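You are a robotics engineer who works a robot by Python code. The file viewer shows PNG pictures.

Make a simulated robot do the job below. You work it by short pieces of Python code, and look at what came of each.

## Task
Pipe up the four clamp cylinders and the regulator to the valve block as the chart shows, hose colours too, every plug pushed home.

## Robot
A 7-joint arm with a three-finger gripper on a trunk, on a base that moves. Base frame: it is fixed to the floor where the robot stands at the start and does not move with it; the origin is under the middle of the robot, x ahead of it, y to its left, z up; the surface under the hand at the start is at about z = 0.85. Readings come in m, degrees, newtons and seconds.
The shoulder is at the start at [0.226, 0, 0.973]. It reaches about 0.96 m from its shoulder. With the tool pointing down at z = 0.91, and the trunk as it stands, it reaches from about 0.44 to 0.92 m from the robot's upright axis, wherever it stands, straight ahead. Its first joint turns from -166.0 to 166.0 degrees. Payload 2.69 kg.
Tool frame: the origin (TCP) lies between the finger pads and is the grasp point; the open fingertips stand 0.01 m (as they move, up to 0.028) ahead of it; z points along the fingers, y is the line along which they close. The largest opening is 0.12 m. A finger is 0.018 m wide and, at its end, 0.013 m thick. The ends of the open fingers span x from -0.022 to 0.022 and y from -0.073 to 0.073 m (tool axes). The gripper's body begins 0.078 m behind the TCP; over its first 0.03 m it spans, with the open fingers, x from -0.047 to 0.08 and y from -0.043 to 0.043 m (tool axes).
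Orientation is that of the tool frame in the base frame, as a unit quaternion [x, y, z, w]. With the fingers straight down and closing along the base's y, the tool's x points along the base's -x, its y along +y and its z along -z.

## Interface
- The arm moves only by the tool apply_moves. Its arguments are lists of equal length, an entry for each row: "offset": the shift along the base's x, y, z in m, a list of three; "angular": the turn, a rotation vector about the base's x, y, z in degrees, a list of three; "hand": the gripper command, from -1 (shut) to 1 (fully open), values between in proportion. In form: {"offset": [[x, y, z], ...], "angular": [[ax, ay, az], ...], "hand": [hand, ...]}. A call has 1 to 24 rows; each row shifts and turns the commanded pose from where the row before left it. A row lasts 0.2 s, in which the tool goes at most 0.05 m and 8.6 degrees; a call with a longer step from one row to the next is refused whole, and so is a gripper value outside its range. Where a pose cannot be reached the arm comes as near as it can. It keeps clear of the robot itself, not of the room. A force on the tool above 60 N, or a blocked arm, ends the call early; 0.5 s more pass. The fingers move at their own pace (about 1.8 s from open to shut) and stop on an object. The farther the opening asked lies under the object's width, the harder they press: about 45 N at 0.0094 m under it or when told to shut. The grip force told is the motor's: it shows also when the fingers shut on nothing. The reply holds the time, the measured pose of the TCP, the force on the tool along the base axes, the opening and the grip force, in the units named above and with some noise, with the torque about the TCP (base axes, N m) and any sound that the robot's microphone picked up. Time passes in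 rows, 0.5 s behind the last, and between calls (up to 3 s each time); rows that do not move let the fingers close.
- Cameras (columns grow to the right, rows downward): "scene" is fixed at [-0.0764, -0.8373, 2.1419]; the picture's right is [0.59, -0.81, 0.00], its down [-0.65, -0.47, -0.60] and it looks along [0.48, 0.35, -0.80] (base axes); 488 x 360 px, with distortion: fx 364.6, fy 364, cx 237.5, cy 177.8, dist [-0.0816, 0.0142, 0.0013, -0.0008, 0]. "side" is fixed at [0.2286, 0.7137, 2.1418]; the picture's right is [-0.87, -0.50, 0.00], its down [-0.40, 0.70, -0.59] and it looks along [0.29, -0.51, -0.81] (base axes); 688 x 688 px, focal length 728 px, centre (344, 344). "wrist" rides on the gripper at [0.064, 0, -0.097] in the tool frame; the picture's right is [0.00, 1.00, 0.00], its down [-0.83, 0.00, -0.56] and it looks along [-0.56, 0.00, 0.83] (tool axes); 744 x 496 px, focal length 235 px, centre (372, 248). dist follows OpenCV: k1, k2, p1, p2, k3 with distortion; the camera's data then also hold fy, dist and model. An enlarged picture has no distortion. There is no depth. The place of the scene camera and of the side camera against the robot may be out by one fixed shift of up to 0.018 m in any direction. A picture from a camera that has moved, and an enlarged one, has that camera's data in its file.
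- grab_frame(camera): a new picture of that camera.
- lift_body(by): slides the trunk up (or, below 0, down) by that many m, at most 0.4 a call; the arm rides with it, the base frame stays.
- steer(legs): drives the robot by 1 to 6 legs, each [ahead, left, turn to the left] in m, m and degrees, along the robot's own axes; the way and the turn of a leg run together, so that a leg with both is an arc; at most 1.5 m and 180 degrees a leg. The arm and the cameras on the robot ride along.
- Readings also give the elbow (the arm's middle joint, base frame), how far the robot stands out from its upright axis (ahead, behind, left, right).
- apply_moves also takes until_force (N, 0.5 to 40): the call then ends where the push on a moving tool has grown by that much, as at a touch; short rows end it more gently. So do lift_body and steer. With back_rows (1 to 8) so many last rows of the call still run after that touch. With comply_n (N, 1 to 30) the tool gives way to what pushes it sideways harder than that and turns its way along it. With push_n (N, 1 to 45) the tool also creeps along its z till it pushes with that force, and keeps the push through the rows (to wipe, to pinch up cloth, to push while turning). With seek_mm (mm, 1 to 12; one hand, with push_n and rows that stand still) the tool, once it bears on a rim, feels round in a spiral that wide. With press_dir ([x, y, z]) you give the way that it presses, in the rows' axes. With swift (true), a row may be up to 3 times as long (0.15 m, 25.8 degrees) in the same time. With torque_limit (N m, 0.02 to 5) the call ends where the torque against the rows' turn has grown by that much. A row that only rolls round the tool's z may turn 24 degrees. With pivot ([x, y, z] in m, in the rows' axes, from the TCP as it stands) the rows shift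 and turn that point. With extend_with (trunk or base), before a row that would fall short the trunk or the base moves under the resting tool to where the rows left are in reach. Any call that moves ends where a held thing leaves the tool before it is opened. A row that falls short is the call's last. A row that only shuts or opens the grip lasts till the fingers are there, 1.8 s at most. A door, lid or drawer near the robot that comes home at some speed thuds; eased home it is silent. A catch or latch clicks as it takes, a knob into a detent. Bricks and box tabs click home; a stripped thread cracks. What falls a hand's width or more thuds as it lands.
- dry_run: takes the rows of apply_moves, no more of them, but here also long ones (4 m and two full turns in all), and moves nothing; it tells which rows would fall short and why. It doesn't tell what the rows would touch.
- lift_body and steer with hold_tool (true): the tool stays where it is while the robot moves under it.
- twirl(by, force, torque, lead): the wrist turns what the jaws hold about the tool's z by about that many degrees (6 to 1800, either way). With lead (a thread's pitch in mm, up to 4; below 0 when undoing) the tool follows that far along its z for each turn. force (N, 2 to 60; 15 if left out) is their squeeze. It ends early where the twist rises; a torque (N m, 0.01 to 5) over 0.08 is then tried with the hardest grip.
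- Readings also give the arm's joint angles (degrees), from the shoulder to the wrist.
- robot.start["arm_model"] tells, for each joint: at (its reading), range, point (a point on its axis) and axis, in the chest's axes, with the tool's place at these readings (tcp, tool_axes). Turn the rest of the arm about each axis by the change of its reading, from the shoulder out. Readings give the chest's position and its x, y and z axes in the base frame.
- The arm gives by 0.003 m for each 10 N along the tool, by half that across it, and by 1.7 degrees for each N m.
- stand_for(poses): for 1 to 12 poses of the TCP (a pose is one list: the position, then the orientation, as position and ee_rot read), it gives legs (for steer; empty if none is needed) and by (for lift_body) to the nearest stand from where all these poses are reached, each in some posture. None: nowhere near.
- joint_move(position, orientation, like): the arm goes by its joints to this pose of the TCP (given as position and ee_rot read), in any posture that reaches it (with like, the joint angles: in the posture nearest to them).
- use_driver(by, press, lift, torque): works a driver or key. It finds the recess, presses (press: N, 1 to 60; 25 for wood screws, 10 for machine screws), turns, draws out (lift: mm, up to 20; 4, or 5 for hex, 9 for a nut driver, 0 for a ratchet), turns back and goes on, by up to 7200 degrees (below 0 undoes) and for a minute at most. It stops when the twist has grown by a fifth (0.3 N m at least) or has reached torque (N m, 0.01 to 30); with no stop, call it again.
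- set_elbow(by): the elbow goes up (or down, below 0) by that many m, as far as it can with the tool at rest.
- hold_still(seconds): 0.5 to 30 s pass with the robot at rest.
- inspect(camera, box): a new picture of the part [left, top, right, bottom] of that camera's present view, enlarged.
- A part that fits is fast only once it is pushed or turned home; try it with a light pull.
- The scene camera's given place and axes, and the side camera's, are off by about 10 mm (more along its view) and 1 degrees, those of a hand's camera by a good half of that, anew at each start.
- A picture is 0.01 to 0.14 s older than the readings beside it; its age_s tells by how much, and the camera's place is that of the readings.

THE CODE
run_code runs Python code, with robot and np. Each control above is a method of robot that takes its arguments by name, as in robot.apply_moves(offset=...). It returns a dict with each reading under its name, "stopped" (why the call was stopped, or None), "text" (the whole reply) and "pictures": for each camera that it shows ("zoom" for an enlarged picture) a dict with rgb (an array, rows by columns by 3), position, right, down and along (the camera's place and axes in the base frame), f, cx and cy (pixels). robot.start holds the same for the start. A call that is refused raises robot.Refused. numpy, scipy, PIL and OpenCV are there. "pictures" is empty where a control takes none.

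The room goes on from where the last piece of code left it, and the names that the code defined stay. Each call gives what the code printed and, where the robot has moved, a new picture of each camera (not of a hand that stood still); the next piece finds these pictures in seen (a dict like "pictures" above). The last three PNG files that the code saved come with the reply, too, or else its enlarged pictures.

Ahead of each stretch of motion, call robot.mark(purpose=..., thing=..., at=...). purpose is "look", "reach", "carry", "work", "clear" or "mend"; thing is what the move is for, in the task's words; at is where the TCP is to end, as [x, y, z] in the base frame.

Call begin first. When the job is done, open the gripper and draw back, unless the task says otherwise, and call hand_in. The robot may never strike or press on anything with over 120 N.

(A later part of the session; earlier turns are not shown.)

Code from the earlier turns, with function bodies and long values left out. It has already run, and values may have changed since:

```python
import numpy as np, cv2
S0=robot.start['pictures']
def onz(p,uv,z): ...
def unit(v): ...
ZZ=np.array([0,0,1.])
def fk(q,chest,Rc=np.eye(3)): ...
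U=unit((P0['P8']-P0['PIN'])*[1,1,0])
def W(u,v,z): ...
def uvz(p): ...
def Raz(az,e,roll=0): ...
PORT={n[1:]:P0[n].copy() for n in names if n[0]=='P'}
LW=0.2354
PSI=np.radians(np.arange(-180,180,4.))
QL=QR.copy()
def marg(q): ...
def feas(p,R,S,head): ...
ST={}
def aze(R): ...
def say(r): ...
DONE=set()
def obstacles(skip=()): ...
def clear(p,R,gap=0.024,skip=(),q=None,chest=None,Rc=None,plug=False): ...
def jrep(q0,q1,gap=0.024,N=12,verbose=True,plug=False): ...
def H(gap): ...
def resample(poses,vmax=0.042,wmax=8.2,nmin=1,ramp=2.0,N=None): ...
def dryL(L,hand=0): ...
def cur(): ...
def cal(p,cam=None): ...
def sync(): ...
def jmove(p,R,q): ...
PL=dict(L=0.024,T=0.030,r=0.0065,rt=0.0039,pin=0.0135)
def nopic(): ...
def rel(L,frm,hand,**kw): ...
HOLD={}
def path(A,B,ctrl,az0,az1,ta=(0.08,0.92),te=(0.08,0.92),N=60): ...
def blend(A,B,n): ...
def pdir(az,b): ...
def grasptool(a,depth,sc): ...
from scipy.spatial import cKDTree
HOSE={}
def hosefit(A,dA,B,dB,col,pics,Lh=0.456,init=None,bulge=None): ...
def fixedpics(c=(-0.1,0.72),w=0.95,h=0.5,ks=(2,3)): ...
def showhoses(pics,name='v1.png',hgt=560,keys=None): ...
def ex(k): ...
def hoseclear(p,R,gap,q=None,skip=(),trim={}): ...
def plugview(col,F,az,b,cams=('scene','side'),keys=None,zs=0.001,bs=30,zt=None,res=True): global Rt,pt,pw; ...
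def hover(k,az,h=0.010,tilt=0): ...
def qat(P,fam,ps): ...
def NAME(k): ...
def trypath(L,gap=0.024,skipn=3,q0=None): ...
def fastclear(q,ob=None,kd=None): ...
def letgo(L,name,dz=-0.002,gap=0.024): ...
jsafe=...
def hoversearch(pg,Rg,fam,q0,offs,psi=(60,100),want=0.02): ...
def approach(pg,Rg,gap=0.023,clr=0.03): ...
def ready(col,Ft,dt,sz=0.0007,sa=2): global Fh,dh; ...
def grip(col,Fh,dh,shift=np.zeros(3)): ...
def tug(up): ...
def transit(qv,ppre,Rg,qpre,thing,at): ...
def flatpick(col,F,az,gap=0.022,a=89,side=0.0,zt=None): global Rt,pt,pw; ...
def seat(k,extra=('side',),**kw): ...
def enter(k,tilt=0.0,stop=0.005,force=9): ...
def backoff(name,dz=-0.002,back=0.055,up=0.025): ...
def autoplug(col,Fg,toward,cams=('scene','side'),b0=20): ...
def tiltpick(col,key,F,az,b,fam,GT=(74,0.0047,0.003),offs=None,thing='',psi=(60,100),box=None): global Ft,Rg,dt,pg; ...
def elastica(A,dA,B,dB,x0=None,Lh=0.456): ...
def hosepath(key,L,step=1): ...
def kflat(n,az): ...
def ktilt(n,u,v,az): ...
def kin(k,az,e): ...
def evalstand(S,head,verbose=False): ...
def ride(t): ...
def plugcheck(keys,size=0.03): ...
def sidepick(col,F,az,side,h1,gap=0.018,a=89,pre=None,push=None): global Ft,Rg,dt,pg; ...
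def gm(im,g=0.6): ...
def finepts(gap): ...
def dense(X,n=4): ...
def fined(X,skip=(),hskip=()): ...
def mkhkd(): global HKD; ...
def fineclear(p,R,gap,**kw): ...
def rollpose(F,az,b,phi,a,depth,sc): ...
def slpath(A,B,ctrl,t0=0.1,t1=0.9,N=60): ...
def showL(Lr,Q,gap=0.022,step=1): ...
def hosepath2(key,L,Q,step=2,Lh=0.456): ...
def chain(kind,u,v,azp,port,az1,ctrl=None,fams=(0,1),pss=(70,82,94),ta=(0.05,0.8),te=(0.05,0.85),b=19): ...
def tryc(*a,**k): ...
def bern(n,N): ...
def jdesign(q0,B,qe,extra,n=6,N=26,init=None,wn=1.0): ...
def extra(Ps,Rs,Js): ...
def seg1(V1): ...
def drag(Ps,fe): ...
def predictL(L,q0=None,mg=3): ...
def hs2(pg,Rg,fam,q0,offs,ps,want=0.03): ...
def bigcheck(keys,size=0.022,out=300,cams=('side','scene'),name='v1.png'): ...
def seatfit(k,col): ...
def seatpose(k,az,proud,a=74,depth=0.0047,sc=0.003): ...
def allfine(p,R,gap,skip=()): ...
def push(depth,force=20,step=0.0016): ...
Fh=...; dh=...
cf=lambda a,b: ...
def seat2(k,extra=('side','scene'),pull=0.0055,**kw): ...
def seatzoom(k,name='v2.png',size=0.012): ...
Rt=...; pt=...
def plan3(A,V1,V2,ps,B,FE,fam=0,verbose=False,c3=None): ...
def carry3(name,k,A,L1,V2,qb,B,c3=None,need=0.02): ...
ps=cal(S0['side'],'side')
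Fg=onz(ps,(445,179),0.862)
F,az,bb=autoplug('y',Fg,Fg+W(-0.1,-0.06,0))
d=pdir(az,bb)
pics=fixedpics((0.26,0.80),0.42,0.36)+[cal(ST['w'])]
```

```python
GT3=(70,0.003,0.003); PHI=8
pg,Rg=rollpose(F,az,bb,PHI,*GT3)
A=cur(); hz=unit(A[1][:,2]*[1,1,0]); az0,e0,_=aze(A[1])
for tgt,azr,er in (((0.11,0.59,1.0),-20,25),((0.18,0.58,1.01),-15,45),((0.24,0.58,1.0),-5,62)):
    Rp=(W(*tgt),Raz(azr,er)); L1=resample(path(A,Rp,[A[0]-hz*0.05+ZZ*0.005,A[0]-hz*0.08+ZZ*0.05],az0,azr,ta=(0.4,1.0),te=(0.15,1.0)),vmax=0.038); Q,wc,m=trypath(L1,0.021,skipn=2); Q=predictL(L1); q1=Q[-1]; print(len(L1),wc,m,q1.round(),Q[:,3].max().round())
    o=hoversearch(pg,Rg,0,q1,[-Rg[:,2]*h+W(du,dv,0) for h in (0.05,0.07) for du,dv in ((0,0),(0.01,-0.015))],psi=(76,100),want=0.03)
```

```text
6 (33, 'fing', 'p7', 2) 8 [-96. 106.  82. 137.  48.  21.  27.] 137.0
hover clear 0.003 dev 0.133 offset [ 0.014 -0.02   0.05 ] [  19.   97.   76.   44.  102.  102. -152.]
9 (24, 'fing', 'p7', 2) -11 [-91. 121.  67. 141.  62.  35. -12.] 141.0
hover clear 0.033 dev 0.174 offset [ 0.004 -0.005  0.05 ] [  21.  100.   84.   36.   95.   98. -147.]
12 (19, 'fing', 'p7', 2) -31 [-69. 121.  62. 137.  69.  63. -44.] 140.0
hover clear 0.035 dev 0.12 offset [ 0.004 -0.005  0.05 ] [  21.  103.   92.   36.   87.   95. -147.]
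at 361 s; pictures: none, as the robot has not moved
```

```python
Rp=(W(0.23,0.59,1.0),Raz(-5,58)); L1=resample(path(A,Rp,[A[0]-hz*0.065+ZZ*0.004,A[0]-hz*0.10+ZZ*0.05+U*0.01],az0,-5,ta=(0.45,1.0),te=(0.2,1.0)),vmax=0.038); Q=predictL(L1,mg=7); showL(L1,Q,0.021); print(dryL(L1))
o=hoversearch(pg,Rg,0,Q[-1],[-Rg[:,2]*h+W(du,dv,0) for h in (0.05,0.065) for du,dv in ((0,0),)],psi=(76,100),want=0.03); jrep(Q[-1],o[5],gap=0.02); nopic()
```

```text
[0.103 0.652 0.93 ] [-20.  -1.   1.] [-90  69  97 130  58  12  51] fing (0, 'p8') elb 154 (7, 'fing', '8')
[0.096 0.626 0.937] [-20.  -0.   1.] [-95  68  96 132  57  16  51] fing (14, 'p7') elb 180 (21, 'fing', '7')
[0.096 0.608 0.946] [-19.   8.   1.] [-96  81  95 135  56  15  43] fing (32, 'p7') elb 216 (38, 'fing', '7')
[0.101 0.598 0.954] [-19.  16.   1.] [-96  94  92 137  54  14  36] fing (42, 'p7') elb 216 (49, 'fing', '7')
[0.109 0.591 0.962] [-17.  24.   0.] [-96 108  90 139  52  12  28] fing (50, 'p8') elb 216 (58, 'fing', '7')
[0.121 0.586 0.97 ] [-15.  31.   0.] [-96 118  85 141  57  13  12] fing (55, 'p8') elb 216 (63, 'fing', '8')
[0.137 0.583 0.978] [-12.  39.   0.] [-94 117  77 142  72  26 -12] fing (59, 'p8') elb 216 (67, 'fing', '8')
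[0.16  0.583 0.985] [-9. 47.  0.] [-88 117  70 141  75  39 -24] fing (66, 'p8') elb 216 (75, 'fing', '8')
[0.194 0.585 0.994] [-7. 54.  0.] [-79 117  65 140  75  53 -36] fing (82, 'p8') elb 216 (91, 'fing', '8')
[0.221 0.589 0.999] [-5. 57.  0.] [-72 117  63 138  75  60 -43] fing (100, 'p8') elb 216 (108, 'fing', '8')
[0.23 0.59 1.  ] [-5. 58. -0.] [-69 117  63 138  75  62 -45] fing (107, 'p8') elb 216 (114, 'fing', '8')
every row is in reach
hover clear 0.03 dev 0.133 offset [ 0.004 -0.005  0.05 ] [  21.  100.   84.   36.   95.   98. -147.]
[0.23 0.59 1.  ] z [ 0.05  0.53 -0.85] x [0.07 0.84 0.53] 0.0 fing (107, 'p8')
[0.228 0.637 1.026] z [ 0.06  0.55 -0.83] x [-0.11  0.83  0.54] 0.041 fing (95, 'p8')
[0.227 0.682 1.046] z [ 0.08  0.56 -0.82] x [-0.29  0.8   0.52] 0.075 fing (101, 'p8')
[0.23  0.724 1.059] z [ 0.09  0.56 -0.83] x [-0.46  0.76  0.46] 0.101 fing (118, 'p8')
[0.235 0.765 1.065] z [ 0.09  0.54 -0.83] x [-0.62  0.69  0.38] 0.12 fing (125, 'pDF')
[0.244 0.802 1.064] z [ 0.1   0.52 -0.85] x [-0.75  0.59  0.28] 0.131 fing (126, 'pDF')
[0.257 0.836 1.056] z [ 0.09  0.48 -0.87] x [-0.86  0.48  0.17] 0.133 fing (130, 'pDF')
[0.274 0.865 1.043] z [ 0.08  0.44 -0.9 ] x [-0.94  0.34  0.08] 0.127 fing (128, 'pDR')
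[0.295 0.888 1.025] z [ 0.07  0.38 -0.92] x [-0.98  0.18  0.  ] 0.113 fing (131, 'blk14')
[0.318 0.905 1.003] z [ 0.05  0.32 -0.95] x [-1.    0.01 -0.04] 0.092 fing (119, 'table')
[0.345 0.916 0.979] z [ 0.01  0.25 -0.97] x [-0.98 -0.17 -0.06] 0.066 fing (97, 'table')
[0.372 0.919 0.955] z [-0.03  0.18 -0.98] x [-0.94 -0.34 -0.04] 0.035 fing (74, 'table')
[0.401 0.915 0.931] z [-0.07  0.11 -0.99] x [-0.86 -0.5   0.01] 0.0 fing (51, 'table')
dev 0.133 worst (51, 'fing', 'table') zmin 0.931
at 361 s; pictures: scene, wrist, side, n.png
```

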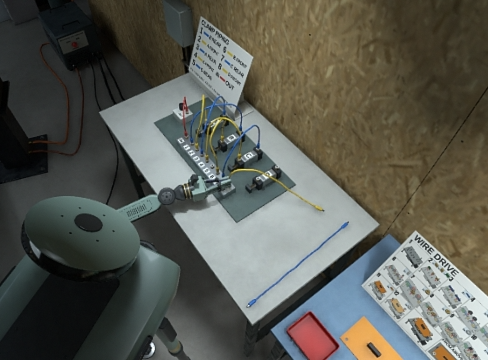

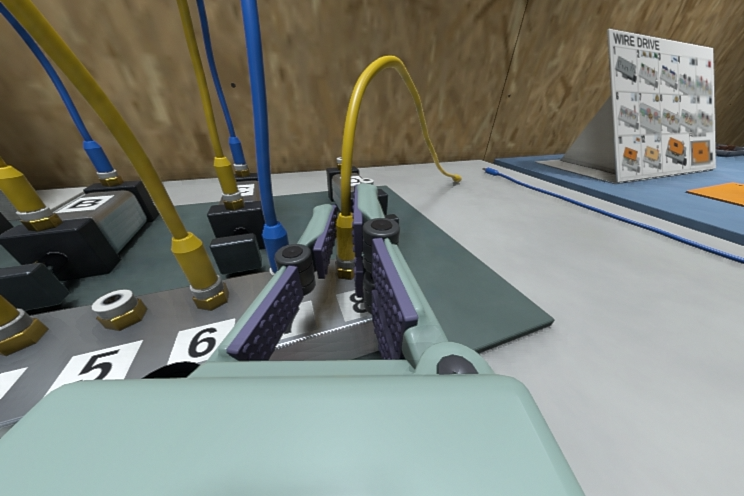

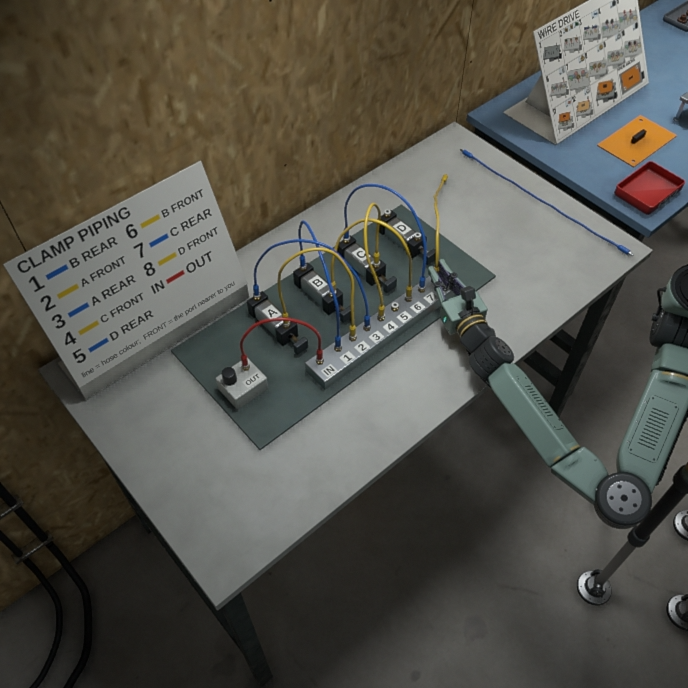

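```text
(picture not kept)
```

```python
print([ (uvz(p).round(3).tolist(), np.round(aze(R)).tolist()) for p,R in L1])
```

```text
[([0.103, 0.652, 0.93], [-20.0, -1.0, 1.0]), ([0.096, 0.626, 0.937], [-20.0, -0.0, 1.0]), ([0.096, 0.608, 0.946], [-19.0, 8.0, 1.0]), ([0.101, 0.598, 0.954], [-19.0, 16.0, 1.0]), ([0.109, 0.591, 0.962], [-17.0, 24.0, 0.0]), ([0.121, 0.586, 0.97], [-15.0, 31.0, 0.0]), ([0.137, 0.583, 0.978], [-12.0, 39.0, 0.0]), ([0.16, 0.583, 0.985], [-9.0, 47.0, 0.0]), ([0.194, 0.585, 0.994], [-7.0, 54.0, 0.0]), ([0.221, 0.589, 0.999], [-5.0, 57.0, 0.0]), ([0.23, 0.59, 1.0], [-5.0, 58.0, -0.0])]
at 361 s; pictures: none, as the robot has not moved
```

```python
robot.mark(purpose='work',thing='push plug home in '+NAME('8'),at=(ST['p']-ZZ*0.003).tolist())
r=say(robot.apply_moves(offset=[[0,0,-0.003]]*3+[[0,0,0]]*2,angular=[[0,0,0]]*5,hand=[-1]*5)); sync()
seatzoom('8')
```

```text
t 361.8 uvz [0.1062 0.6607 0.9279] az/e/roll [-19.6  -2.    0.9] F [ 0.9 -0.  10.3] gap 0.0127 grip 45.4 q [-88  67  98 129  59  12  52] S [0.302 0.206 1.023] stop: None ['mean force: [-0.01, -1.08, 9.46]', "joints allow a turn about the tool's z of: [130.0, -350.0]"]
at 362 s; pictures: scene, wrist, side, v2.png
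```

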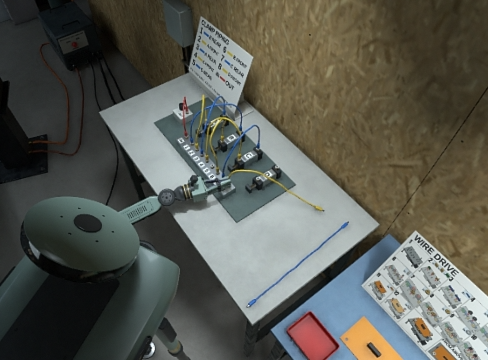

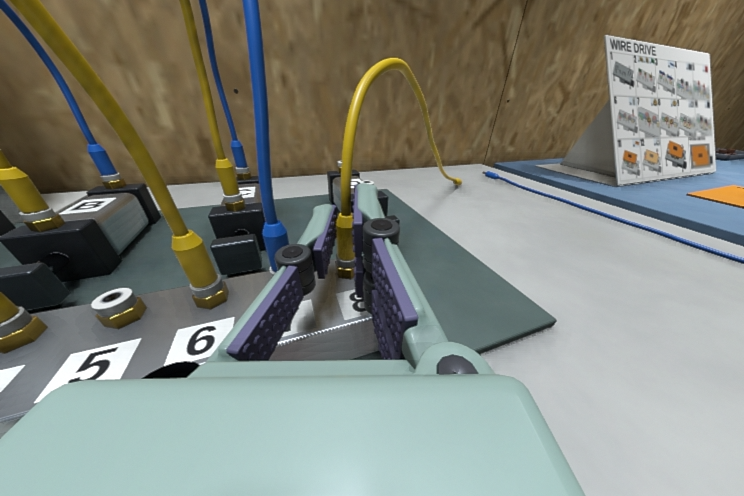

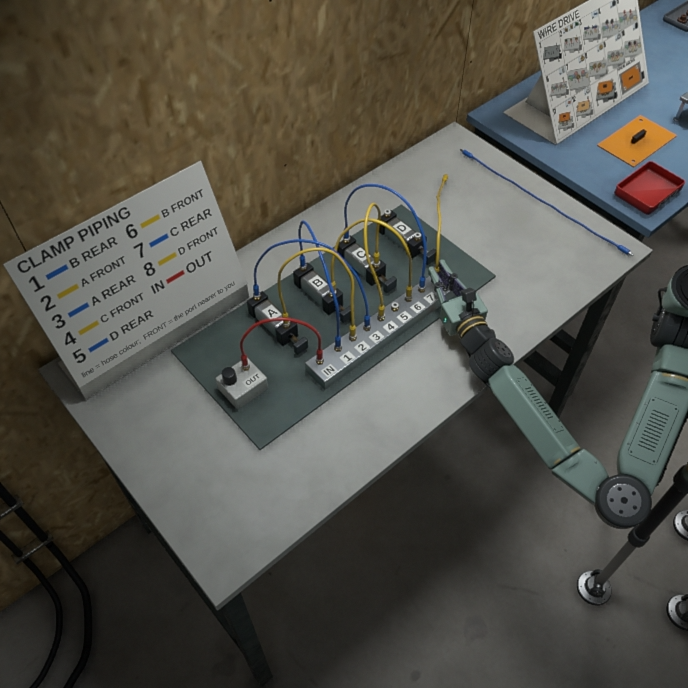

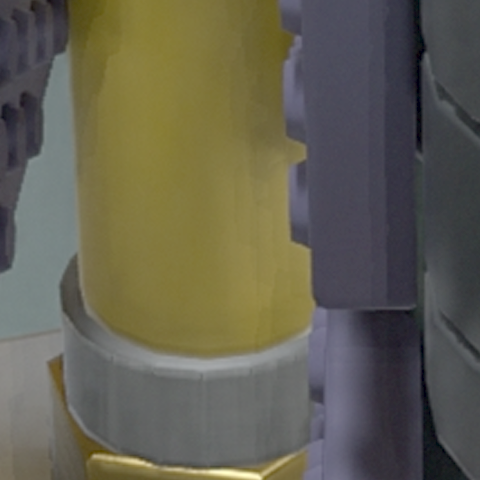

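```python
r=letgo(L1,'yellow hose at valve port 8',dz=0.004,gap=0.02)
print(seatfit('8','y'))
print(uvz(F),az,bb)
Fg=F.copy()
```

```text
t 366.3 uvz [0.2295 0.589  0.9995] az/e/roll [-5.  58.7  0.5] F [ 0.2  0.2 -0.3] gap 0.0196 grip 0.1 q [-60 102  60 138  82  79 -49] S [0.301 0.206 1.024] stop: None ["joints allow a turn about the tool's z of: [220.0, -120.0]"]
(array([ 0.1, -0.2,  0.5]), [78, 19])
[0.41662083 0.93583836 0.85590124] 122.85631128949514 20.28615691206737
at 366 s; pictures: scene, wrist, side, 1150_zoom.png, 1151_zoom.png
```

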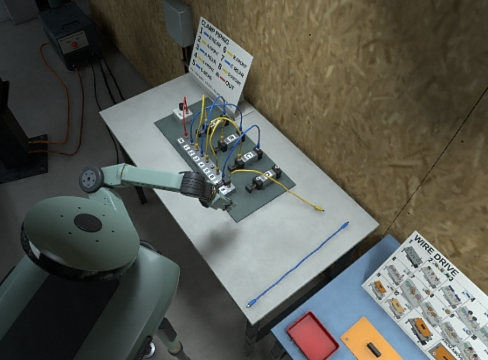

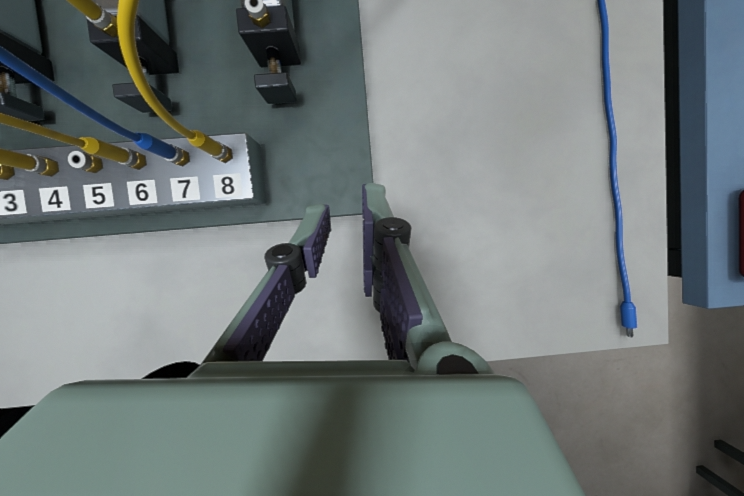

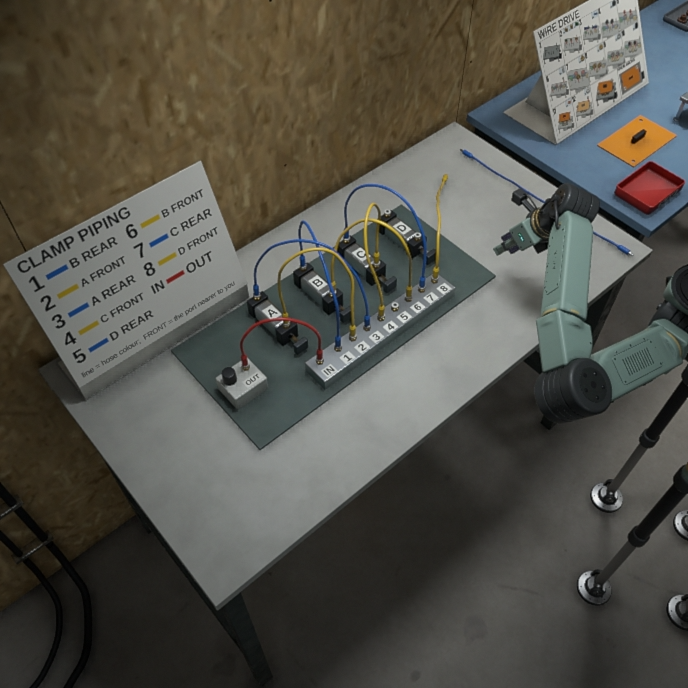

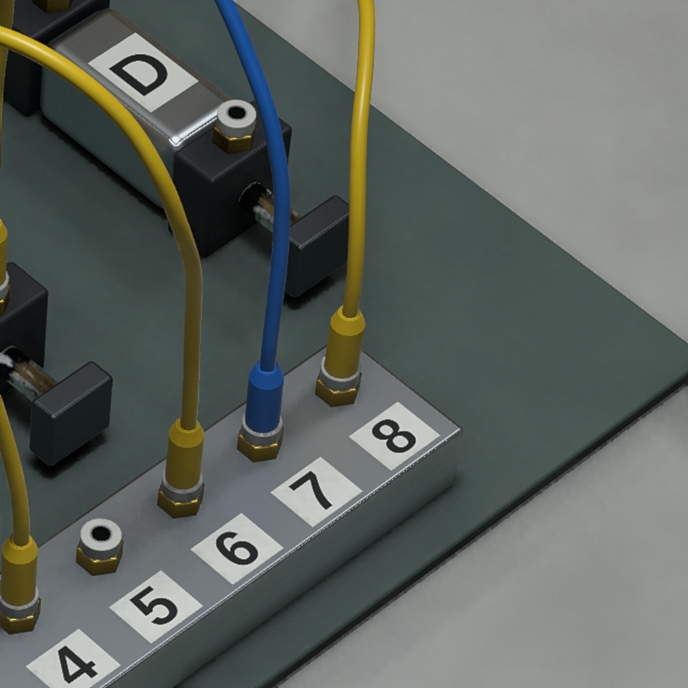

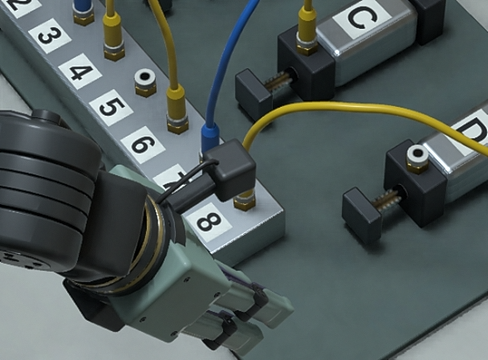

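```python
res_=autoplug('y',F+pdir(az,bb)*-0.013,PORT['8'])
print(uvz(res_[0]),res_[1:], uvz(F),az,bb)
F,az,bb=res_
pg,Rg=rollpose(F,az,bb,PHI,*GT3)
print(uvz(pg),aze(Rg))
o=hoversearch(pg,Rg,0,ST['q'],[-Rg[:,2]*h for h in (0.05,0.065)],psi=(76,100),want=0.03)
print(jsafe(o[5]))
print(fineclear(pg,Rg,0.019))
```

```text
scene [0.417 0.935 0.856] 125 392
side [0.418 0.935 0.856] 122 235
plug [0.4171 0.9355 0.8558] az 124.1 tilt 19.9 low mm -0.4 n [97, 59] cost 7.5
[0.41709732 0.93545514 0.8557954 ] (np.float64(124.12304471059473), np.float64(19.852138900600632)) [0.41662083 0.93583836 0.85590124] 122.85631128949514 20.28615691206737
[0.39769865 0.9196254  0.88161116] (np.float64(121.39057275859791), np.float64(89.96793502410195), np.float64(7.521738188380223))
hover clear 0.019 dev 0.101 offset [ 0.004 -0.007  0.064] [  22.   99.   77.   36.  102.  101. -148.]
0.018735202266393646
{'fp': (np.float64(5.7), 'table'), 'fh': (np.float64(4.8), 'h8'), 'th': (np.float64(1.5), 'table'), 'fprox': (np.float64(10.8), 'h8'), 'tprox': (np.float64(16.7), 'h8')}
at 366 s; pictures: v2.png
```

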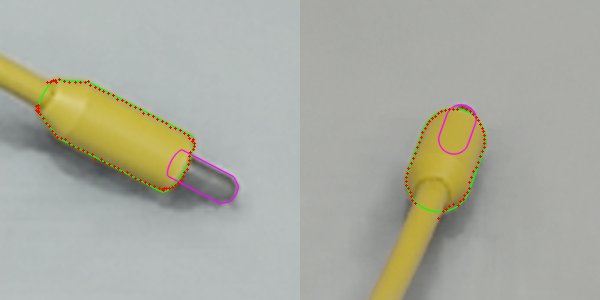

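```python
ob=obstacles(); kd=cKDTree(np.vstack(list(HOSE.values())))
for t in np.linspace(0,1,13):
    q=ST['q']+(o[5]-ST['q'])*t; c,p=fastclear(q,ob,kd)[:2]; pp,RR=fk(q,ST['chest'],ST['Rc'])[:2]
    cc=clear(pp,RR,0.02,(),q); k=min(cc,key=lambda k:cc[k][0])
    print(round(t,2),round(c,3),uvz(p).round(3),np.round(aze(RR)),k,cc[k],hoseclear(pp,RR,0.02,q))
o2=hoversearch(pg,Rg,0,ST['q'],[-Rg[:,2]*h+W(du,dv,0) for h in (0.05,0.065,0.08) for du,dv in ((0,0),(0.01,0),(0.01,-0.01))],psi=(70,100),want=0.03)
```

```text
0.0 0.105 [0.229 0.59  0.998] [-5. 59.  0.] fing (107, 'p8') (114, 'fing', '8')
0.08 0.085 [0.229 0.635 1.017] [ 4. 59.  7.] fing (92, 'p8') (86, 'fing', '8')
0.17 0.059 [0.231 0.679 1.03 ] [13. 61. 13.] fing (96, 'p8') (60, 'fing', '8')
0.25 0.036 [0.236 0.721 1.037] [23. 64. 18.] fing (112, 'p8') (37, 'fing', '8')
0.33 0.021 [0.244 0.761 1.04 ] [34. 68. 21.] fing (107, 'pDF') (22, 'fing', '8')
0.42 0.019 [0.256 0.797 1.038] [46. 74. 23.] fing (109, 'pDF') (21, 'fing', '8')
0.5 0.028 [0.27  0.829 1.032] [57. 80. 23.] fing (116, 'pDF') (29, 'fing', '8')
0.58 0.037 [0.288 0.857 1.022] [69. 86. 22.] fing (127, 'blk14') (39, 'fing', '8')
0.67 0.045 [0.308 0.88  1.009] [80. 90. 19.] fing (125, 'table') (46, 'fing', '8')
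0.75 0.048 [0.33  0.897 0.994] [91. 92. 16.] fing (111, 'table') (49, 'fing', '8')
0.83 0.046 [0.353 0.908 0.978] [101.  93.  13.] fing (96, 'table') (47, 'fing', '8')
0.92 0.046 [0.378 0.913 0.962] [111.  92.  10.] fing (81, 'table') (46, 'fing', '8')
1.0 0.047 [0.402 0.912 0.946] [121.  90.   8.] fing (66, 'table') (39, 'fing', '8')
hover clear 0.028 dev 0.059 offset [ 0.015 -0.019  0.079] [  20.  107.   95.   40.   83.   96. -151.]
at 366 s; pictures: none, as the robot has not moved
```

```python
Ft,dt=grasptool(*GT3); HOLD.update(F=Ft,d=dt)
for oo in (o,o2):
    qg=predictL(blend(fk(oo[5],ST['chest'],ST['Rc'])[:2],(pg,Rg),4),q0=oo[5])[-1]; print('grasp q',qg.round())
for azz in (20,30,40,50,60,70):
    p_,R_=seatpose('DF',azz,0.0,*GT3)
    m,q=feas(p_,R_,ST['S'],ST['head'])
    ii=np.nonzero(m[0]>5)[0] if q is not None else []
    print(azz,uvz(p_).round(3),[ (int(np.degrees(PSI[i])),q[0,i].round().astype(int).tolist()) for i in ii[::max(1,len(ii)//3)]])
```

```text
grasp q [  20.   94.   78.   39.  104.   97. -149.]
grasp q [  20.  100.   97.   39.   85.   90. -150.]
20 [0.173 0.778 0.949] [(-108, [86, 74, -81, 130, -154, 63, 58]), (-84, [87, 96, -92, 130, -156, 54, 81]), (68, [-42, 110, 99, 130, 155, 70, -104])]
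30 [0.176 0.779 0.949] [(-108, [90, 74, -81, 128, -142, 50, 46]), (-84, [92, 96, -92, 128, -150, 38, 72]), (68, [-34, 110, 99, 128, 150, 83, -108])]
40 [0.178 0.781 0.949] [(-108, [93, 75, -81, 123, -125, 40, 27]), (-84, [94, 96, -92, 123, -135, 24, 53]), (68, [-27, 110, 100, 123, 146, 94, -112])]
50 [0.18  0.783 0.949] [(-108, [93, 75, -80, 117, -101, 36, 2]), (-80, [95, 99, -95, 117, -92, 12, 8]), (56, [-17, 119, 109, 117, 133, 97, -123])]
60 [0.182 0.785 0.949] [(-108, [92, 76, -79, 109, -77, 38, -24]), (-88, [94, 92, -91, 109, -53, 23, -38]), (-68, [92, 108, -103, 109, 2, 16, -83]), (59, [-12, 114, 108, 109, 130, 106, -124])]
70 [0.183 0.788 0.949] [(-112, [88, 74, -75, 101, -63, 48, -42]), (-88, [90, 92, -91, 101, -33, 35, -61]), (-64, [88, 110, -107, 101, 11, 31, -94])]
at 366 s; pictures: none, as the robot has not moved
```

```python
H8=HOSE.pop('8'); mkhkd()
for azz in (0,10,20,30,40,50,60):
    p_,R_=seatpose('DF',azz,0.0,*GT3)
    m,q=feas(p_,R_,ST['S'],ST['head'])
    ii=[i for i in np.nonzero(m[0]>3)[0] if PSI[i]>0]
    print(azz,[(int(np.degrees(PSI[i])),q[0,i].round().astype(int).tolist()) for i in (ii[0],ii[len(ii)//2],ii[-1])])
    print('    ',allfine(p_,R_,0.02,skip=['DF']))
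HOSE['8']=H8; mkhkd()
print(QL)
```

```text
0 [(72, [-54, 107, 97, 129, 159, 40, -91]), (104, [-54, 78, 83, 129, 148, 54, -56]), (136, [-46, 50, 65, 129, 149, 69, -28])]
     {'fprox': (31.1, 'blk13'), 'tprox': (39.3, 'blk13'), 'body': (20.1, 'p8'), 'box': (28.6, 'p8'), 'cam': (63.6, 'h7'), 'neck': (63.4, 'p8')}
10 [(59, [-47, 117, 103, 131, 160, 52, -109]), (96, [-50, 85, 87, 131, 156, 65, -73]), (128, [-44, 56, 71, 131, 160, 76, -45])]
     {'fprox': (29.5, 'blk13'), 'tprox': (39.8, 'blk13'), 'body': (29.6, 'p8'), 'box': (55.0, 'blk0'), 'cam': (75.4, 'h7'), 'neck': (88.5, 'blk0')}
20 [(56, [-39, 121, 105, 130, 154, 65, -115]), (76, [-43, 103, 95, 130, 156, 73, -97]), (96, [-43, 85, 87, 130, 160, 80, -80])]
     {'fprox': (28.4, 'blk13'), 'tprox': (40.0, 'blk13'), 'body': (45.6, 'p8'), 'box': (68.8, 'blk0'), 'cam': (86.4, 'h7'), 'neck': (103.0, 'blk0')}
30 [(56, [-32, 121, 106, 128, 147, 77, -117]), (76, [-35, 103, 96, 128, 153, 86, -102]), (92, [-36, 89, 88, 128, 160, 92, -89])]
     {'fprox': (27.5, 'blk13'), 'tprox': (39.9, 'blk13'), 'body': (67.7, 'blk16'), 'box': (70.3, 'blk16'), 'cam': (97.4, 'h7'), 'neck': (108.4, 'plate')}
40 [(56, [-24, 120, 107, 123, 140, 88, -120]), (76, [-28, 103, 96, 123, 150, 98, -106]), (92, [-29, 89, 88, 123, 160, 104, -93])]
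     {'fprox': (27.2, 'blk13'), 'tprox': (39.6, 'blk13'), 'body': (69.5, 'blk16'), 'box': (72.8, 'blk16'), 'cam': (108.3, 'h7'), 'neck': (108.8, 'plate')}
50 [(56, [-17, 119, 109, 117, 133, 97, -123]), (72, [-21, 106, 99, 117, 143, 106, -113]), (84, [-22, 95, 93, 117, 153, 111, -104])]
     {'fprox': (27.6, 'blk13'), 'tprox': (39.0, 'blk13'), 'body': (72.4, 'blk16'), 'box': (77.6, 'blk16'), 'cam': (113.9, 'blk16'), 'neck': (112.4, 'plate')}
60 [(52, [-10, 121, 114, 109, 124, 101, -128]), (59, [-12, 114, 108, 109, 130, 106, -124]), (68, [-14, 108, 103, 109, 136, 111, -119])]
     {'fprox': (28.2, 'blk13'), 'tprox': (38.3, 'blk13'), 'body': (76.6, 'blk16'), 'box': (79.7, 'plate'), 'cam': (116.9, 'blk16'), 'neck': (114.5, 'table')}
[[-105.  105.]
 [ -66.  124.]
 [-147.  147.]
 [   2.  147.]
 [-164.  164.]
 [-115.  115.]
 [-172.  172.]]
at 366 s; pictures: none, as the robot has not moved
```

```python
H8=HOSE.pop('8'); mkhkd()
qg=predictL(blend(fk(o2[5],ST['chest'],ST['Rc'])[:2],(pg,Rg),4),q0=o2[5])[-1]
def cf(a,b): return [a+W(-0.005,-0.01,0.11),b+W(0.09,0.0,0.10),b+W(0,0,0.06)]
def simcarry(A,k,az0,az1,cf,q0,h=0.010,**kw):
    B=hover(k,az1,h,0); L=resample(path(A,B,cf(A[0],B[0]),az0,az1,**kw),vmax=0.038); Q=predictL(L,q0=q0); return B,L,Q
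B,L,Q=simcarry((pg,Rg),'DF',121,42,cf,qg,ta=(0.05,0.8),te=(0.05,0.85))
print(len(L)); showL(L,Q,0.013,1)
Xs=hosepath2('8',L,Q)
HOSE['8']=H8; mkhkd()
```

```text
17
[0.397 0.918 0.891] [121.  90.   7.] [  20  101   96   39   84   91 -150] fing (11, 'table') elb 146 (169, 'elb', '7')
[0.392 0.912 0.916] [119.  88.   7.] [  20  103   96   38   84   94 -146] fing (37, 'table') elb 153 (175, 'elb', '7')
[0.379 0.899 0.945] [113.  83.   6.] [  21  106   97   37   84   99 -139] fing (65, 'table') elb 160 (184, 'elb', '7')
[0.365 0.886 0.966] [106.  78.   6.] [  20  108   98   39   85  103 -133] fing (86, 'table') elb 167 (187, 'elb', '7')
[0.351 0.874 0.982] [100.  73.   5.] [  18  110   99   44   86  105 -129] fing (100, 'table') elb 173 (186, 'elb', '7')
[0.336 0.862 0.995] [93. 68.  5.] [  15  112  100   51   87  106 -125] fing (112, 'table') elb 179 (185, 'elb', '7')
[0.321 0.85  1.005] [87. 63.  4.] [  11  115  100   59   88  106 -122] fing (122, 'table') elb 185 (185, 'elb', '7')
[0.306 0.839 1.014] [80. 58.  4.] [   7  117  100   67   90  105 -119] fing (129, 'table') elb 192 (187, 'elb', '7')
[0.291 0.829 1.02 ] [74. 53.  3.] [   3  120  100   75   93  103 -116] fing (124, 'pDF') elb 198 (191, 'cam', '7')
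[0.276 0.82  1.025] [68. 48.  3.] [  -1  121   99   83   97  102 -114] fing (115, 'pDF') elb 201 (184, 'cam', '7')
[0.26  0.811 1.027] [62. 43.  2.] [  -6  121   96   92  103  101 -112] fing (106, 'pDF') elb 203 (173, 'fing', '7')
[0.244 0.803 1.028] [56. 38.  2.] [ -12  121   94  100  109   99 -111] fing (97, 'pDF') elb 206 (156, 'fing', '7')
[0.228 0.795 1.026] [50. 32.  1.] [ -17  121   93  108  116   97 -110] fing (90, 'pDF') elb 209 (138, 'fing', '7')
[0.211 0.789 1.02 ] [44. 27.  1.] [ -23  121   94  115  124   93 -110] fing (78, 'pDF') elb 211 (121, 'fing', '7')
[0.191 0.783 1.005] [41. 20.  0.] [ -26  121   98  121  134   91 -114] fing (59, 'pDF') elb 206 (106, 'fing', '7')
[0.179 0.781 0.981] [42. 20.  0.] [ -26  119  101  122  137   91 -116] fing (34, 'pDF') elb 192 (104, 'body', '7')
[0.178 0.781 0.972] [42. 20.  0.] [ -25  119  102  122  138   91 -116] fing (25, 'pDF') elb 185 (104, 'body', '7')
0 [0.4  0.92 0.89] [121.  90.] top 1.021 bend 3.1 over [] hand 31 fore 114 others (169, 'elb', '7')
2 [0.38 0.9  0.95] [113.  83.] top 1.06 bend 2.7 over [] hand 36 fore 126 others (184, 'elb', '7')
4 [0.35 0.87 0.98] [100.  73.] top 1.092 bend 2.9 over [] hand 44 fore 141 others (186, 'elb', '7')
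6 [0.32 0.85 1.01] [87. 63.] top 1.115 bend 3.4 over [] hand 53 fore 154 others (185, 'elb', '7')
8 [0.29 0.83 1.02] [74. 53.] top 1.133 bend 4.0 over [] hand 58 fore 167 others (191, 'cam', '7')
10 [0.26 0.81 1.03] [62. 43.] top 1.147 bend 4.7 over [] hand 60 fore 168 others (173, 'fing', '7')
12 [0.23 0.8  1.03] [50. 32.] top 1.155 bend 5.5 over [] hand 57 fore 157 others (138, 'fing', '7')
14 [0.19 0.78 1.01] [41. 20.] top 1.152 bend 6.4 over [] hand 54 fore 138 others (106, 'fing', '7')
16 [0.18 0.78 0.97] [42. 20.] top 1.137 bend 6.8 over [] hand 60 fore 129 others (104, 'body', '7')
at 366 s; pictures: none, as the robot has not moved
```

```python
offs=[-Rg[:,2]*h+W(du,dv,0) for h in (0.065,0.08) for du,dv in ((0,0),(0.01,0),(0.01,-0.01))]
for ps in ((84,90),(90,96),(96,104)):
    try: oo=hoversearch(pg,Rg,0,ST['q'],offs,psi=ps,want=0.03)
    except Exception as e: print(ps,'none'); continue
    H8=HOSE.pop('8'); mkhkd()
    qg=predictL(blend(fk(oo[5],ST['chest'],ST['Rc'])[:2],(pg,Rg),4),q0=oo[5])[-1]
    B,L,Q=simcarry((pg,Rg),'DF',121,42,cf,qg,ta=(0.05,0.8),te=(0.05,0.85))
    print(ps,'grasp',qg.round(),'end',Q[-1].round(),'max',Q.max(0).round(),'margin',marg(Q).min().round())
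    HOSE['8']=H8; mkhkd()
```

```text
hover clear 0.025 dev 0.064 offset [ 0.014 -0.017  0.064] [  20.  104.   91.   41.   87.   96. -152.]
(84, 90) grasp [  20.   99.   93.   39.   89.   91. -150.] end [ -25.  119.  102.  122.  138.   91. -116.] max [  21.  121.  102.  122.  138.  108. -110.] margin 3.0
hover clear 0.022 dev 0.079 offset [ 0.015 -0.019  0.079] [  21.  103.   83.   40.   94.  100. -151.]
(90, 96) grasp [  20.   96.   85.   39.   96.   94. -150.] end [ -25.  118.  102.  122.  138.   92. -116.] max [  21.  120.  102.  122.  138.  112. -109.] margin 3.0
hover clear 0.027 dev 0.106 offset [ 0.015 -0.019  0.079] [  21.   99.   72.   40.  105.  104. -151.]
(96, 104) grasp [  20.   92.   74.   39.  107.   98. -149.] end [ -26.  117.  101.  122.  139.   92. -115.] max [  21.  119.  101.  122.  139.  112. -109.] margin 3.0
at 366 s; pictures: none, as the robot has not moved
```

```python
o=hoversearch(pg,Rg,0,ST['q'],offs,psi=(84,90),want=0.03)
robot.mark(purpose='reach',thing='free plug of the yellow hose from port 8',at=pg.tolist())
r=jmove(o[4],Rg,o[5])
F,az,bb=plugview('y',F,az,bb,cams=(),bs=1.0,zs=0.0001,res=False)
pg,Rg=rollpose(F,az,bb,PHI,*GT3); Ft,dt=grasptool(*GT3)
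print(uvz(pg),aze(Rg),uvz(pt)); print(fineclear(pg,Rg,0.019))
```

```text
hover clear 0.025 dev 0.064 offset [ 0.014 -0.017  0.064] [  20.  104.   91.   41.   87.   96. -152.]
t 369.7 uvz [0.4114 0.9019 0.9478] az/e/roll [121.4  90.1   7.5] F [-0.2 -0.8  0.4] gap 0.0196 grip 0.0 q [  19  104   90   42   87   97 -152] S [0.301 0.206 1.023] stop: None []
  miss mm [-0.7 -0.4  1.7] deg [ 0.03 -0.08  0.02]
plug [0.4142 0.9359 0.8562] az 123.6 tilt 19.7 low mm -0.0 n [20] cost 1.1
[0.39455972 0.92017816 0.88190169] (np.float64(120.85384620371332), np.float64(90.17170340498153), np.float64(7.53125013905822)) [0.41138302 0.9023523  0.94704018]
{'fp': (np.float64(6.0), 'table'), 'fh': (np.float64(5.9), 'table'), 'th': (np.float64(1.8), 'table'), 'fprox': (np.float64(11.4), 'h8'), 'tprox': (np.float64(14.7), 'h8')}
at 370 s; pictures: scene, wrist, side, v1.png
```

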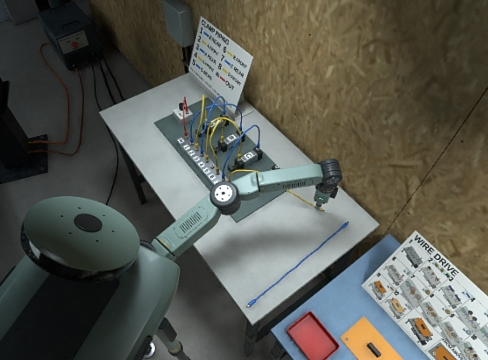

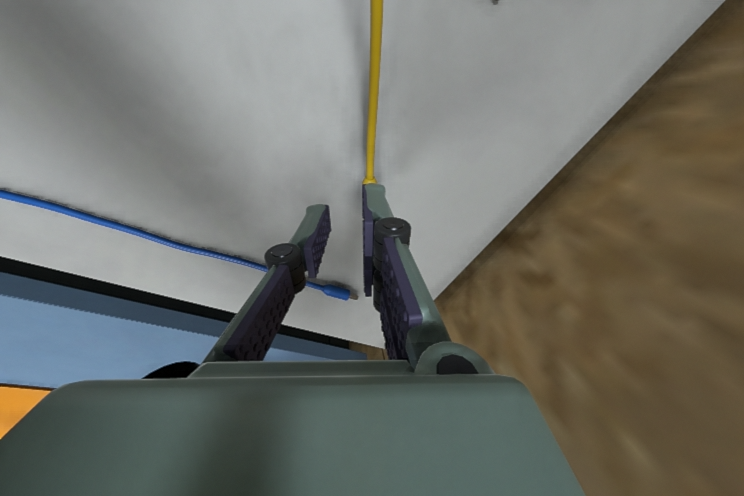

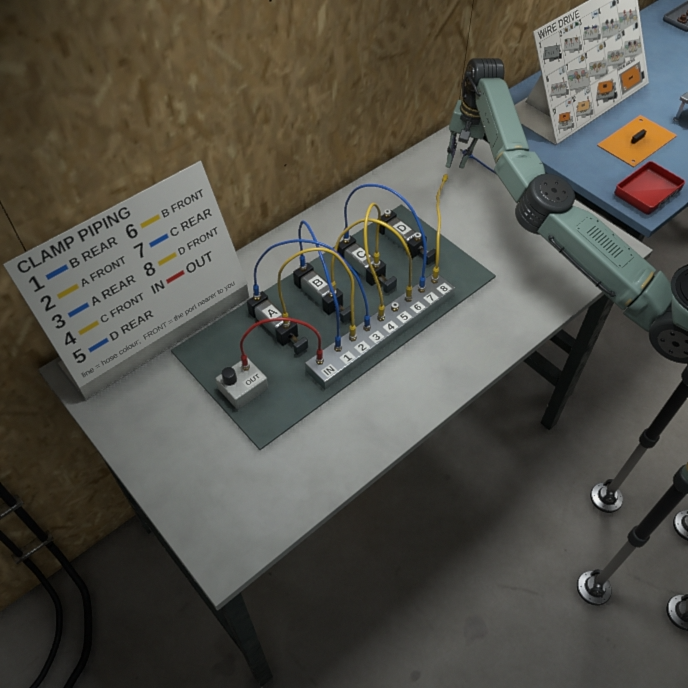

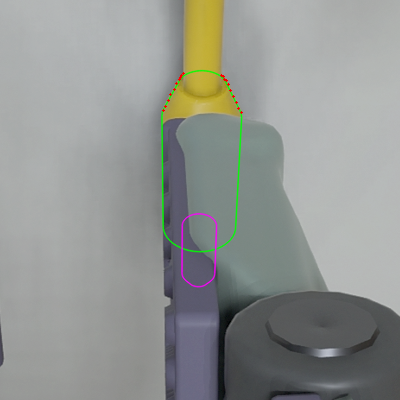

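```python
r=approach(pg-Rg[:,2]*0.022,Rg,gap=0.019)
F,az,bb=plugview('y',F,az,bb,cams=(),bs=1.0,zs=0.0001,res=False)
pg,Rg=rollpose(F,az,bb,PHI,*GT3); Ft,dt=grasptool(*GT3)
print(uvz(pg),aze(Rg),uvz(pt)); print(fineclear(pg,Rg,0.019))
```

```text
t 371.2 uvz [0.3966 0.9185 0.9028] az/e/roll [120.9  89.9   7.6] F [0.5 0.1 0.4] gap 0.0193 grip 0.1 q [  19  100   92   39   88   93 -149] S [0.301 0.206 1.023] stop: None ["joints allow a turn about the tool's z of: [320.0, -20.0]"]
plug [0.415  0.9342 0.856 ] az 123.2 tilt 18.9 low mm -0.0 n [78] cost 4.6
[0.39496432 0.91847237 0.88141321] (np.float64(120.56903139448032), np.float64(90.95790618096572), np.float64(7.567074450005057)) [0.39662077 0.91608584 0.90352555]
{'fp': (np.float64(5.6), 'table'), 'fh': (np.float64(5.1), 'table'), 'th': (np.float64(1.1), 'table'), 'fprox': (np.float64(9.7), 'h8'), 'tprox': (np.float64(15.0), 'h8')}
at 371 s; pictures: scene, wrist, side, v1.png
```

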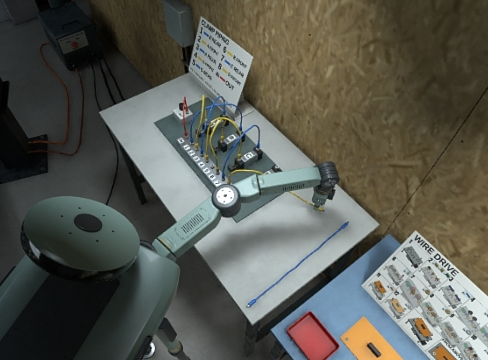

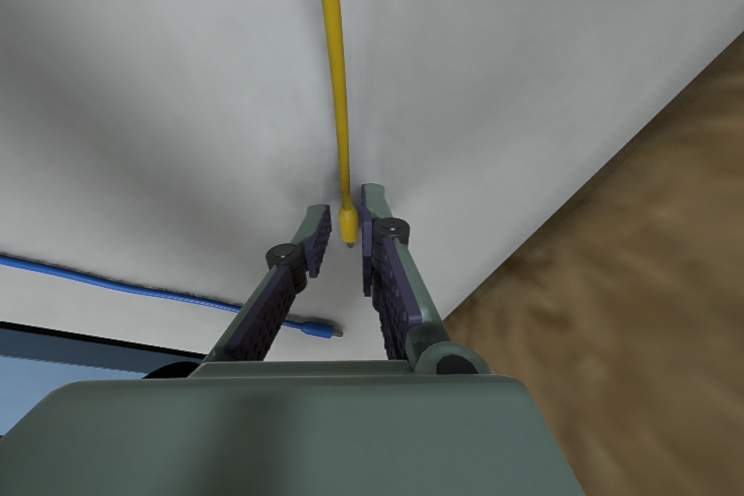

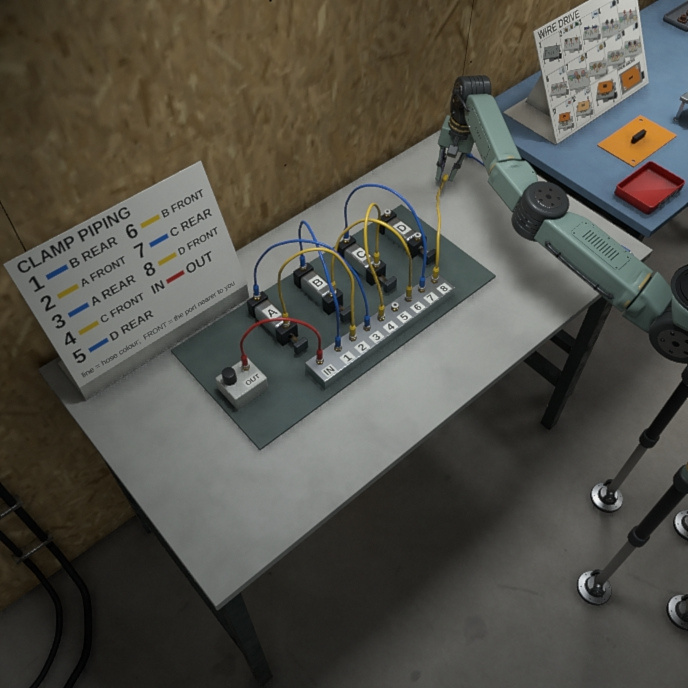

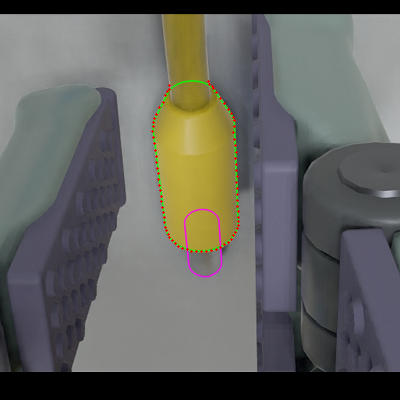

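```python
pg2=pg+ZZ*0.0005
L=blend((pt,Rt),(pg2,Rg),3)
r=rel(L,(pt,Rt),H(0.019),until_force=5)
ready('y',Ft+Rg.T@(-ZZ*0.0005),dt,sz=0.0004,sa=1.5)
print((Fh*1000).round(1),dh.round(3),dt.round(3))
```

```text
t 372.5 uvz [0.3949 0.9198 0.8807] az/e/roll [120.5  90.8   7.3] F [ 0.3 -0.4 -0.1] gap 0.0193 grip 0.1 q [  18   99   92   41   89   91 -149] S [0.302 0.207 1.024] stop: None ["joints allow a turn about the tool's z of: [320.0, -20.0]"]
in tool mm [-25.1   0.2  26.8] pitch 19.1 yaw 0.2 n 75 cost 7.1
wanted [-24.8  -0.1  26.5]
[-25.1   0.2  26.8] [-0.945  0.004  0.326] [-0.94   0.     0.342]
at 372 s; pictures: scene, wrist, side, v1.png
```

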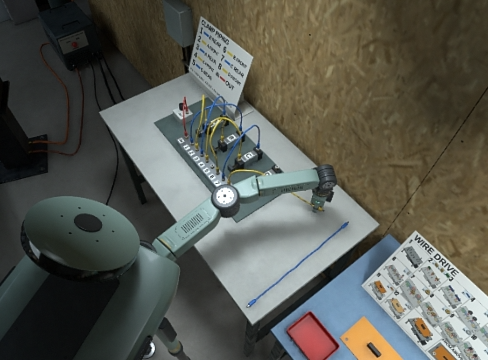

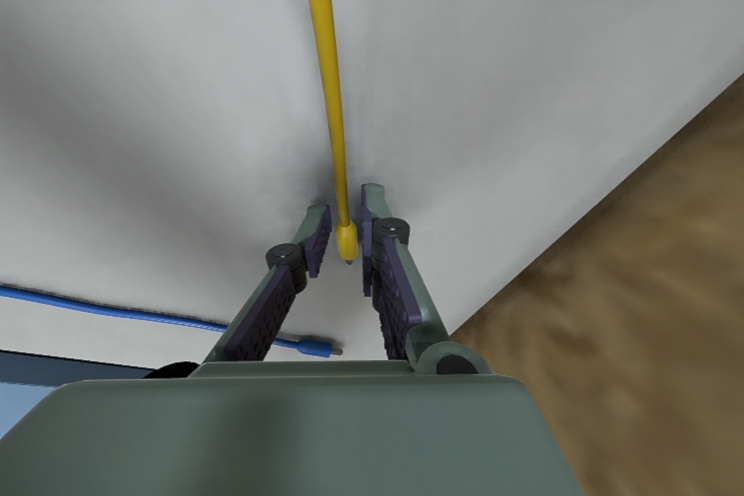

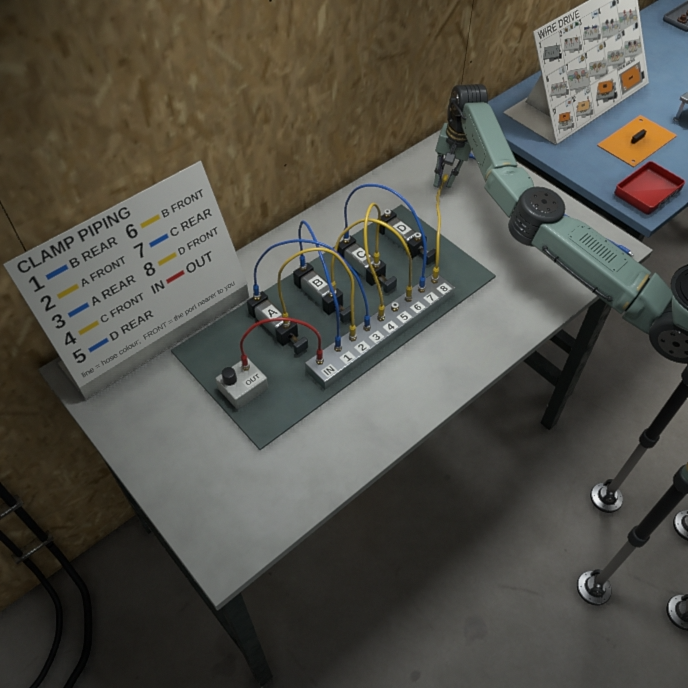

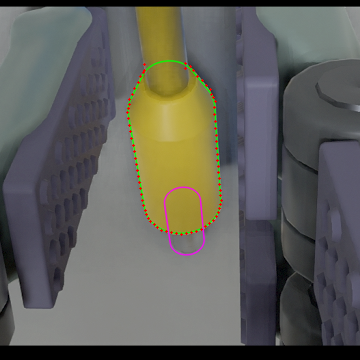

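```python
HOLD.pop('x',None)
r=grip('y',Fh,dh)
HOSE.pop('8'); mkhkd()
def cf(a,b): return [a+W(-0.005,-0.01,0.10),b+W(0.09,0.0,0.075),b+W(0,0,0.05)]
A=cur()
B,L,Q=simcarry(A,'DF',121,42,cf,ST['q'],ta=(0.05,0.8),te=(0.05,0.85))
print(len(L)); showL(L,Q,0.013,2); print(Q.max(0).round())
Xs=hosepath2('8',L,Q,step=3)
print(dryL(L,-1))
```

```text
t 373.8 uvz [0.3951 0.9197 0.8808] az/e/roll [120.5  90.8   7.3] F [-0.4 -0.3  0.2] gap 0.013 grip 44.6 q [  18   99   92   41   89   91 -149] S [0.302 0.207 1.024] stop: None ['mean force: [-0.11, -0.03, -0.03]', "joints allow a turn about the tool's z of: [320.0, -20.0]"]
in tool mm [-25.2  -0.6  26.8] pitch 18.9 yaw -1.3 n 38 cost 4.0
17
[0.394 0.918 0.89 ] [121.  91.   7.] [  18   99   92   41   88   92 -149] fing (10, 'table') elb 143 (159, 'elb', '7')
[0.376 0.898 0.94 ] [112.  84.   6.] [  19  104   93   40   88  100 -139] fing (60, 'table') elb 157 (173, 'elb', '7')
[0.349 0.873 0.972] [99. 74.  5.] [  16  108   95   47   90  106 -130] fing (90, 'table') elb 168 (173, 'elb', '7')
[0.32  0.85  0.992] [86. 63.  4.] [  10  112   96   61   92  107 -123] fing (108, 'table') elb 180 (171, 'elb', '7')
[0.291 0.829 1.006] [74. 53.  4.] [   2  116   97   77   97  105 -118] fing (114, 'pDF') elb 191 (176, 'elb', '7')
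[0.261 0.81  1.013] [62. 43.  3.] [  -6  121   97   93  103  100 -115] fing (95, 'pDF') elb 203 (173, 'cam', '7')
[0.23  0.795 1.014] [51. 32.  2.] [ -17  121   95  108  116   96 -113] fing (79, 'pDF') elb 208 (143, 'fing', '7')
[0.195 0.783 1.002] [41. 20.  1.] [ -26  121   98  122  134   90 -115] fing (57, 'pDF') elb 206 (110, 'fing', '7')
[0.179 0.78  0.972] [42. 19.  1.] [ -25  119  103  123  139   91 -119] fing (26, 'pDF') elb 186 (105, 'body', '7')
[  19.  121.  103.  123.  139.  107. -113.]
0 [0.39 0.92 0.89] [121.  91.] top 1.02 bend 3.2 over [] hand 30 fore 111 others (159, 'elb', '7')
3 [0.36 0.89 0.96] [105.  79.] top 1.073 bend 2.9 over [] hand 40 fore 132 others (175, 'elb', '7')
6 [0.32 0.85 0.99] [86. 63.] top 1.108 bend 3.5 over [] hand 52 fore 152 others (171, 'elb', '7')
9 [0.28 0.82 1.01] [68. 48.] top 1.133 bend 4.4 over [] hand 59 fore 166 others (181, 'cam', '7')
12 [0.23 0.79 1.01] [51. 32.] top 1.149 bend 5.5 over [] hand 59 fore 158 others (143, 'fing', '7')
15 [0.18 0.78 0.98] [42. 19.] top 1.141 bend 6.7 over [] hand 62 fore 132 others (104, 'fing', '7')
16 [0.18 0.78 0.97] [42. 19.] top 1.137 bend 6.8 over [] hand 64 fore 130 others (105, 'body', '7')
every row is in reach
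at 374 s; pictures: scene, wrist, side, v1.png
```

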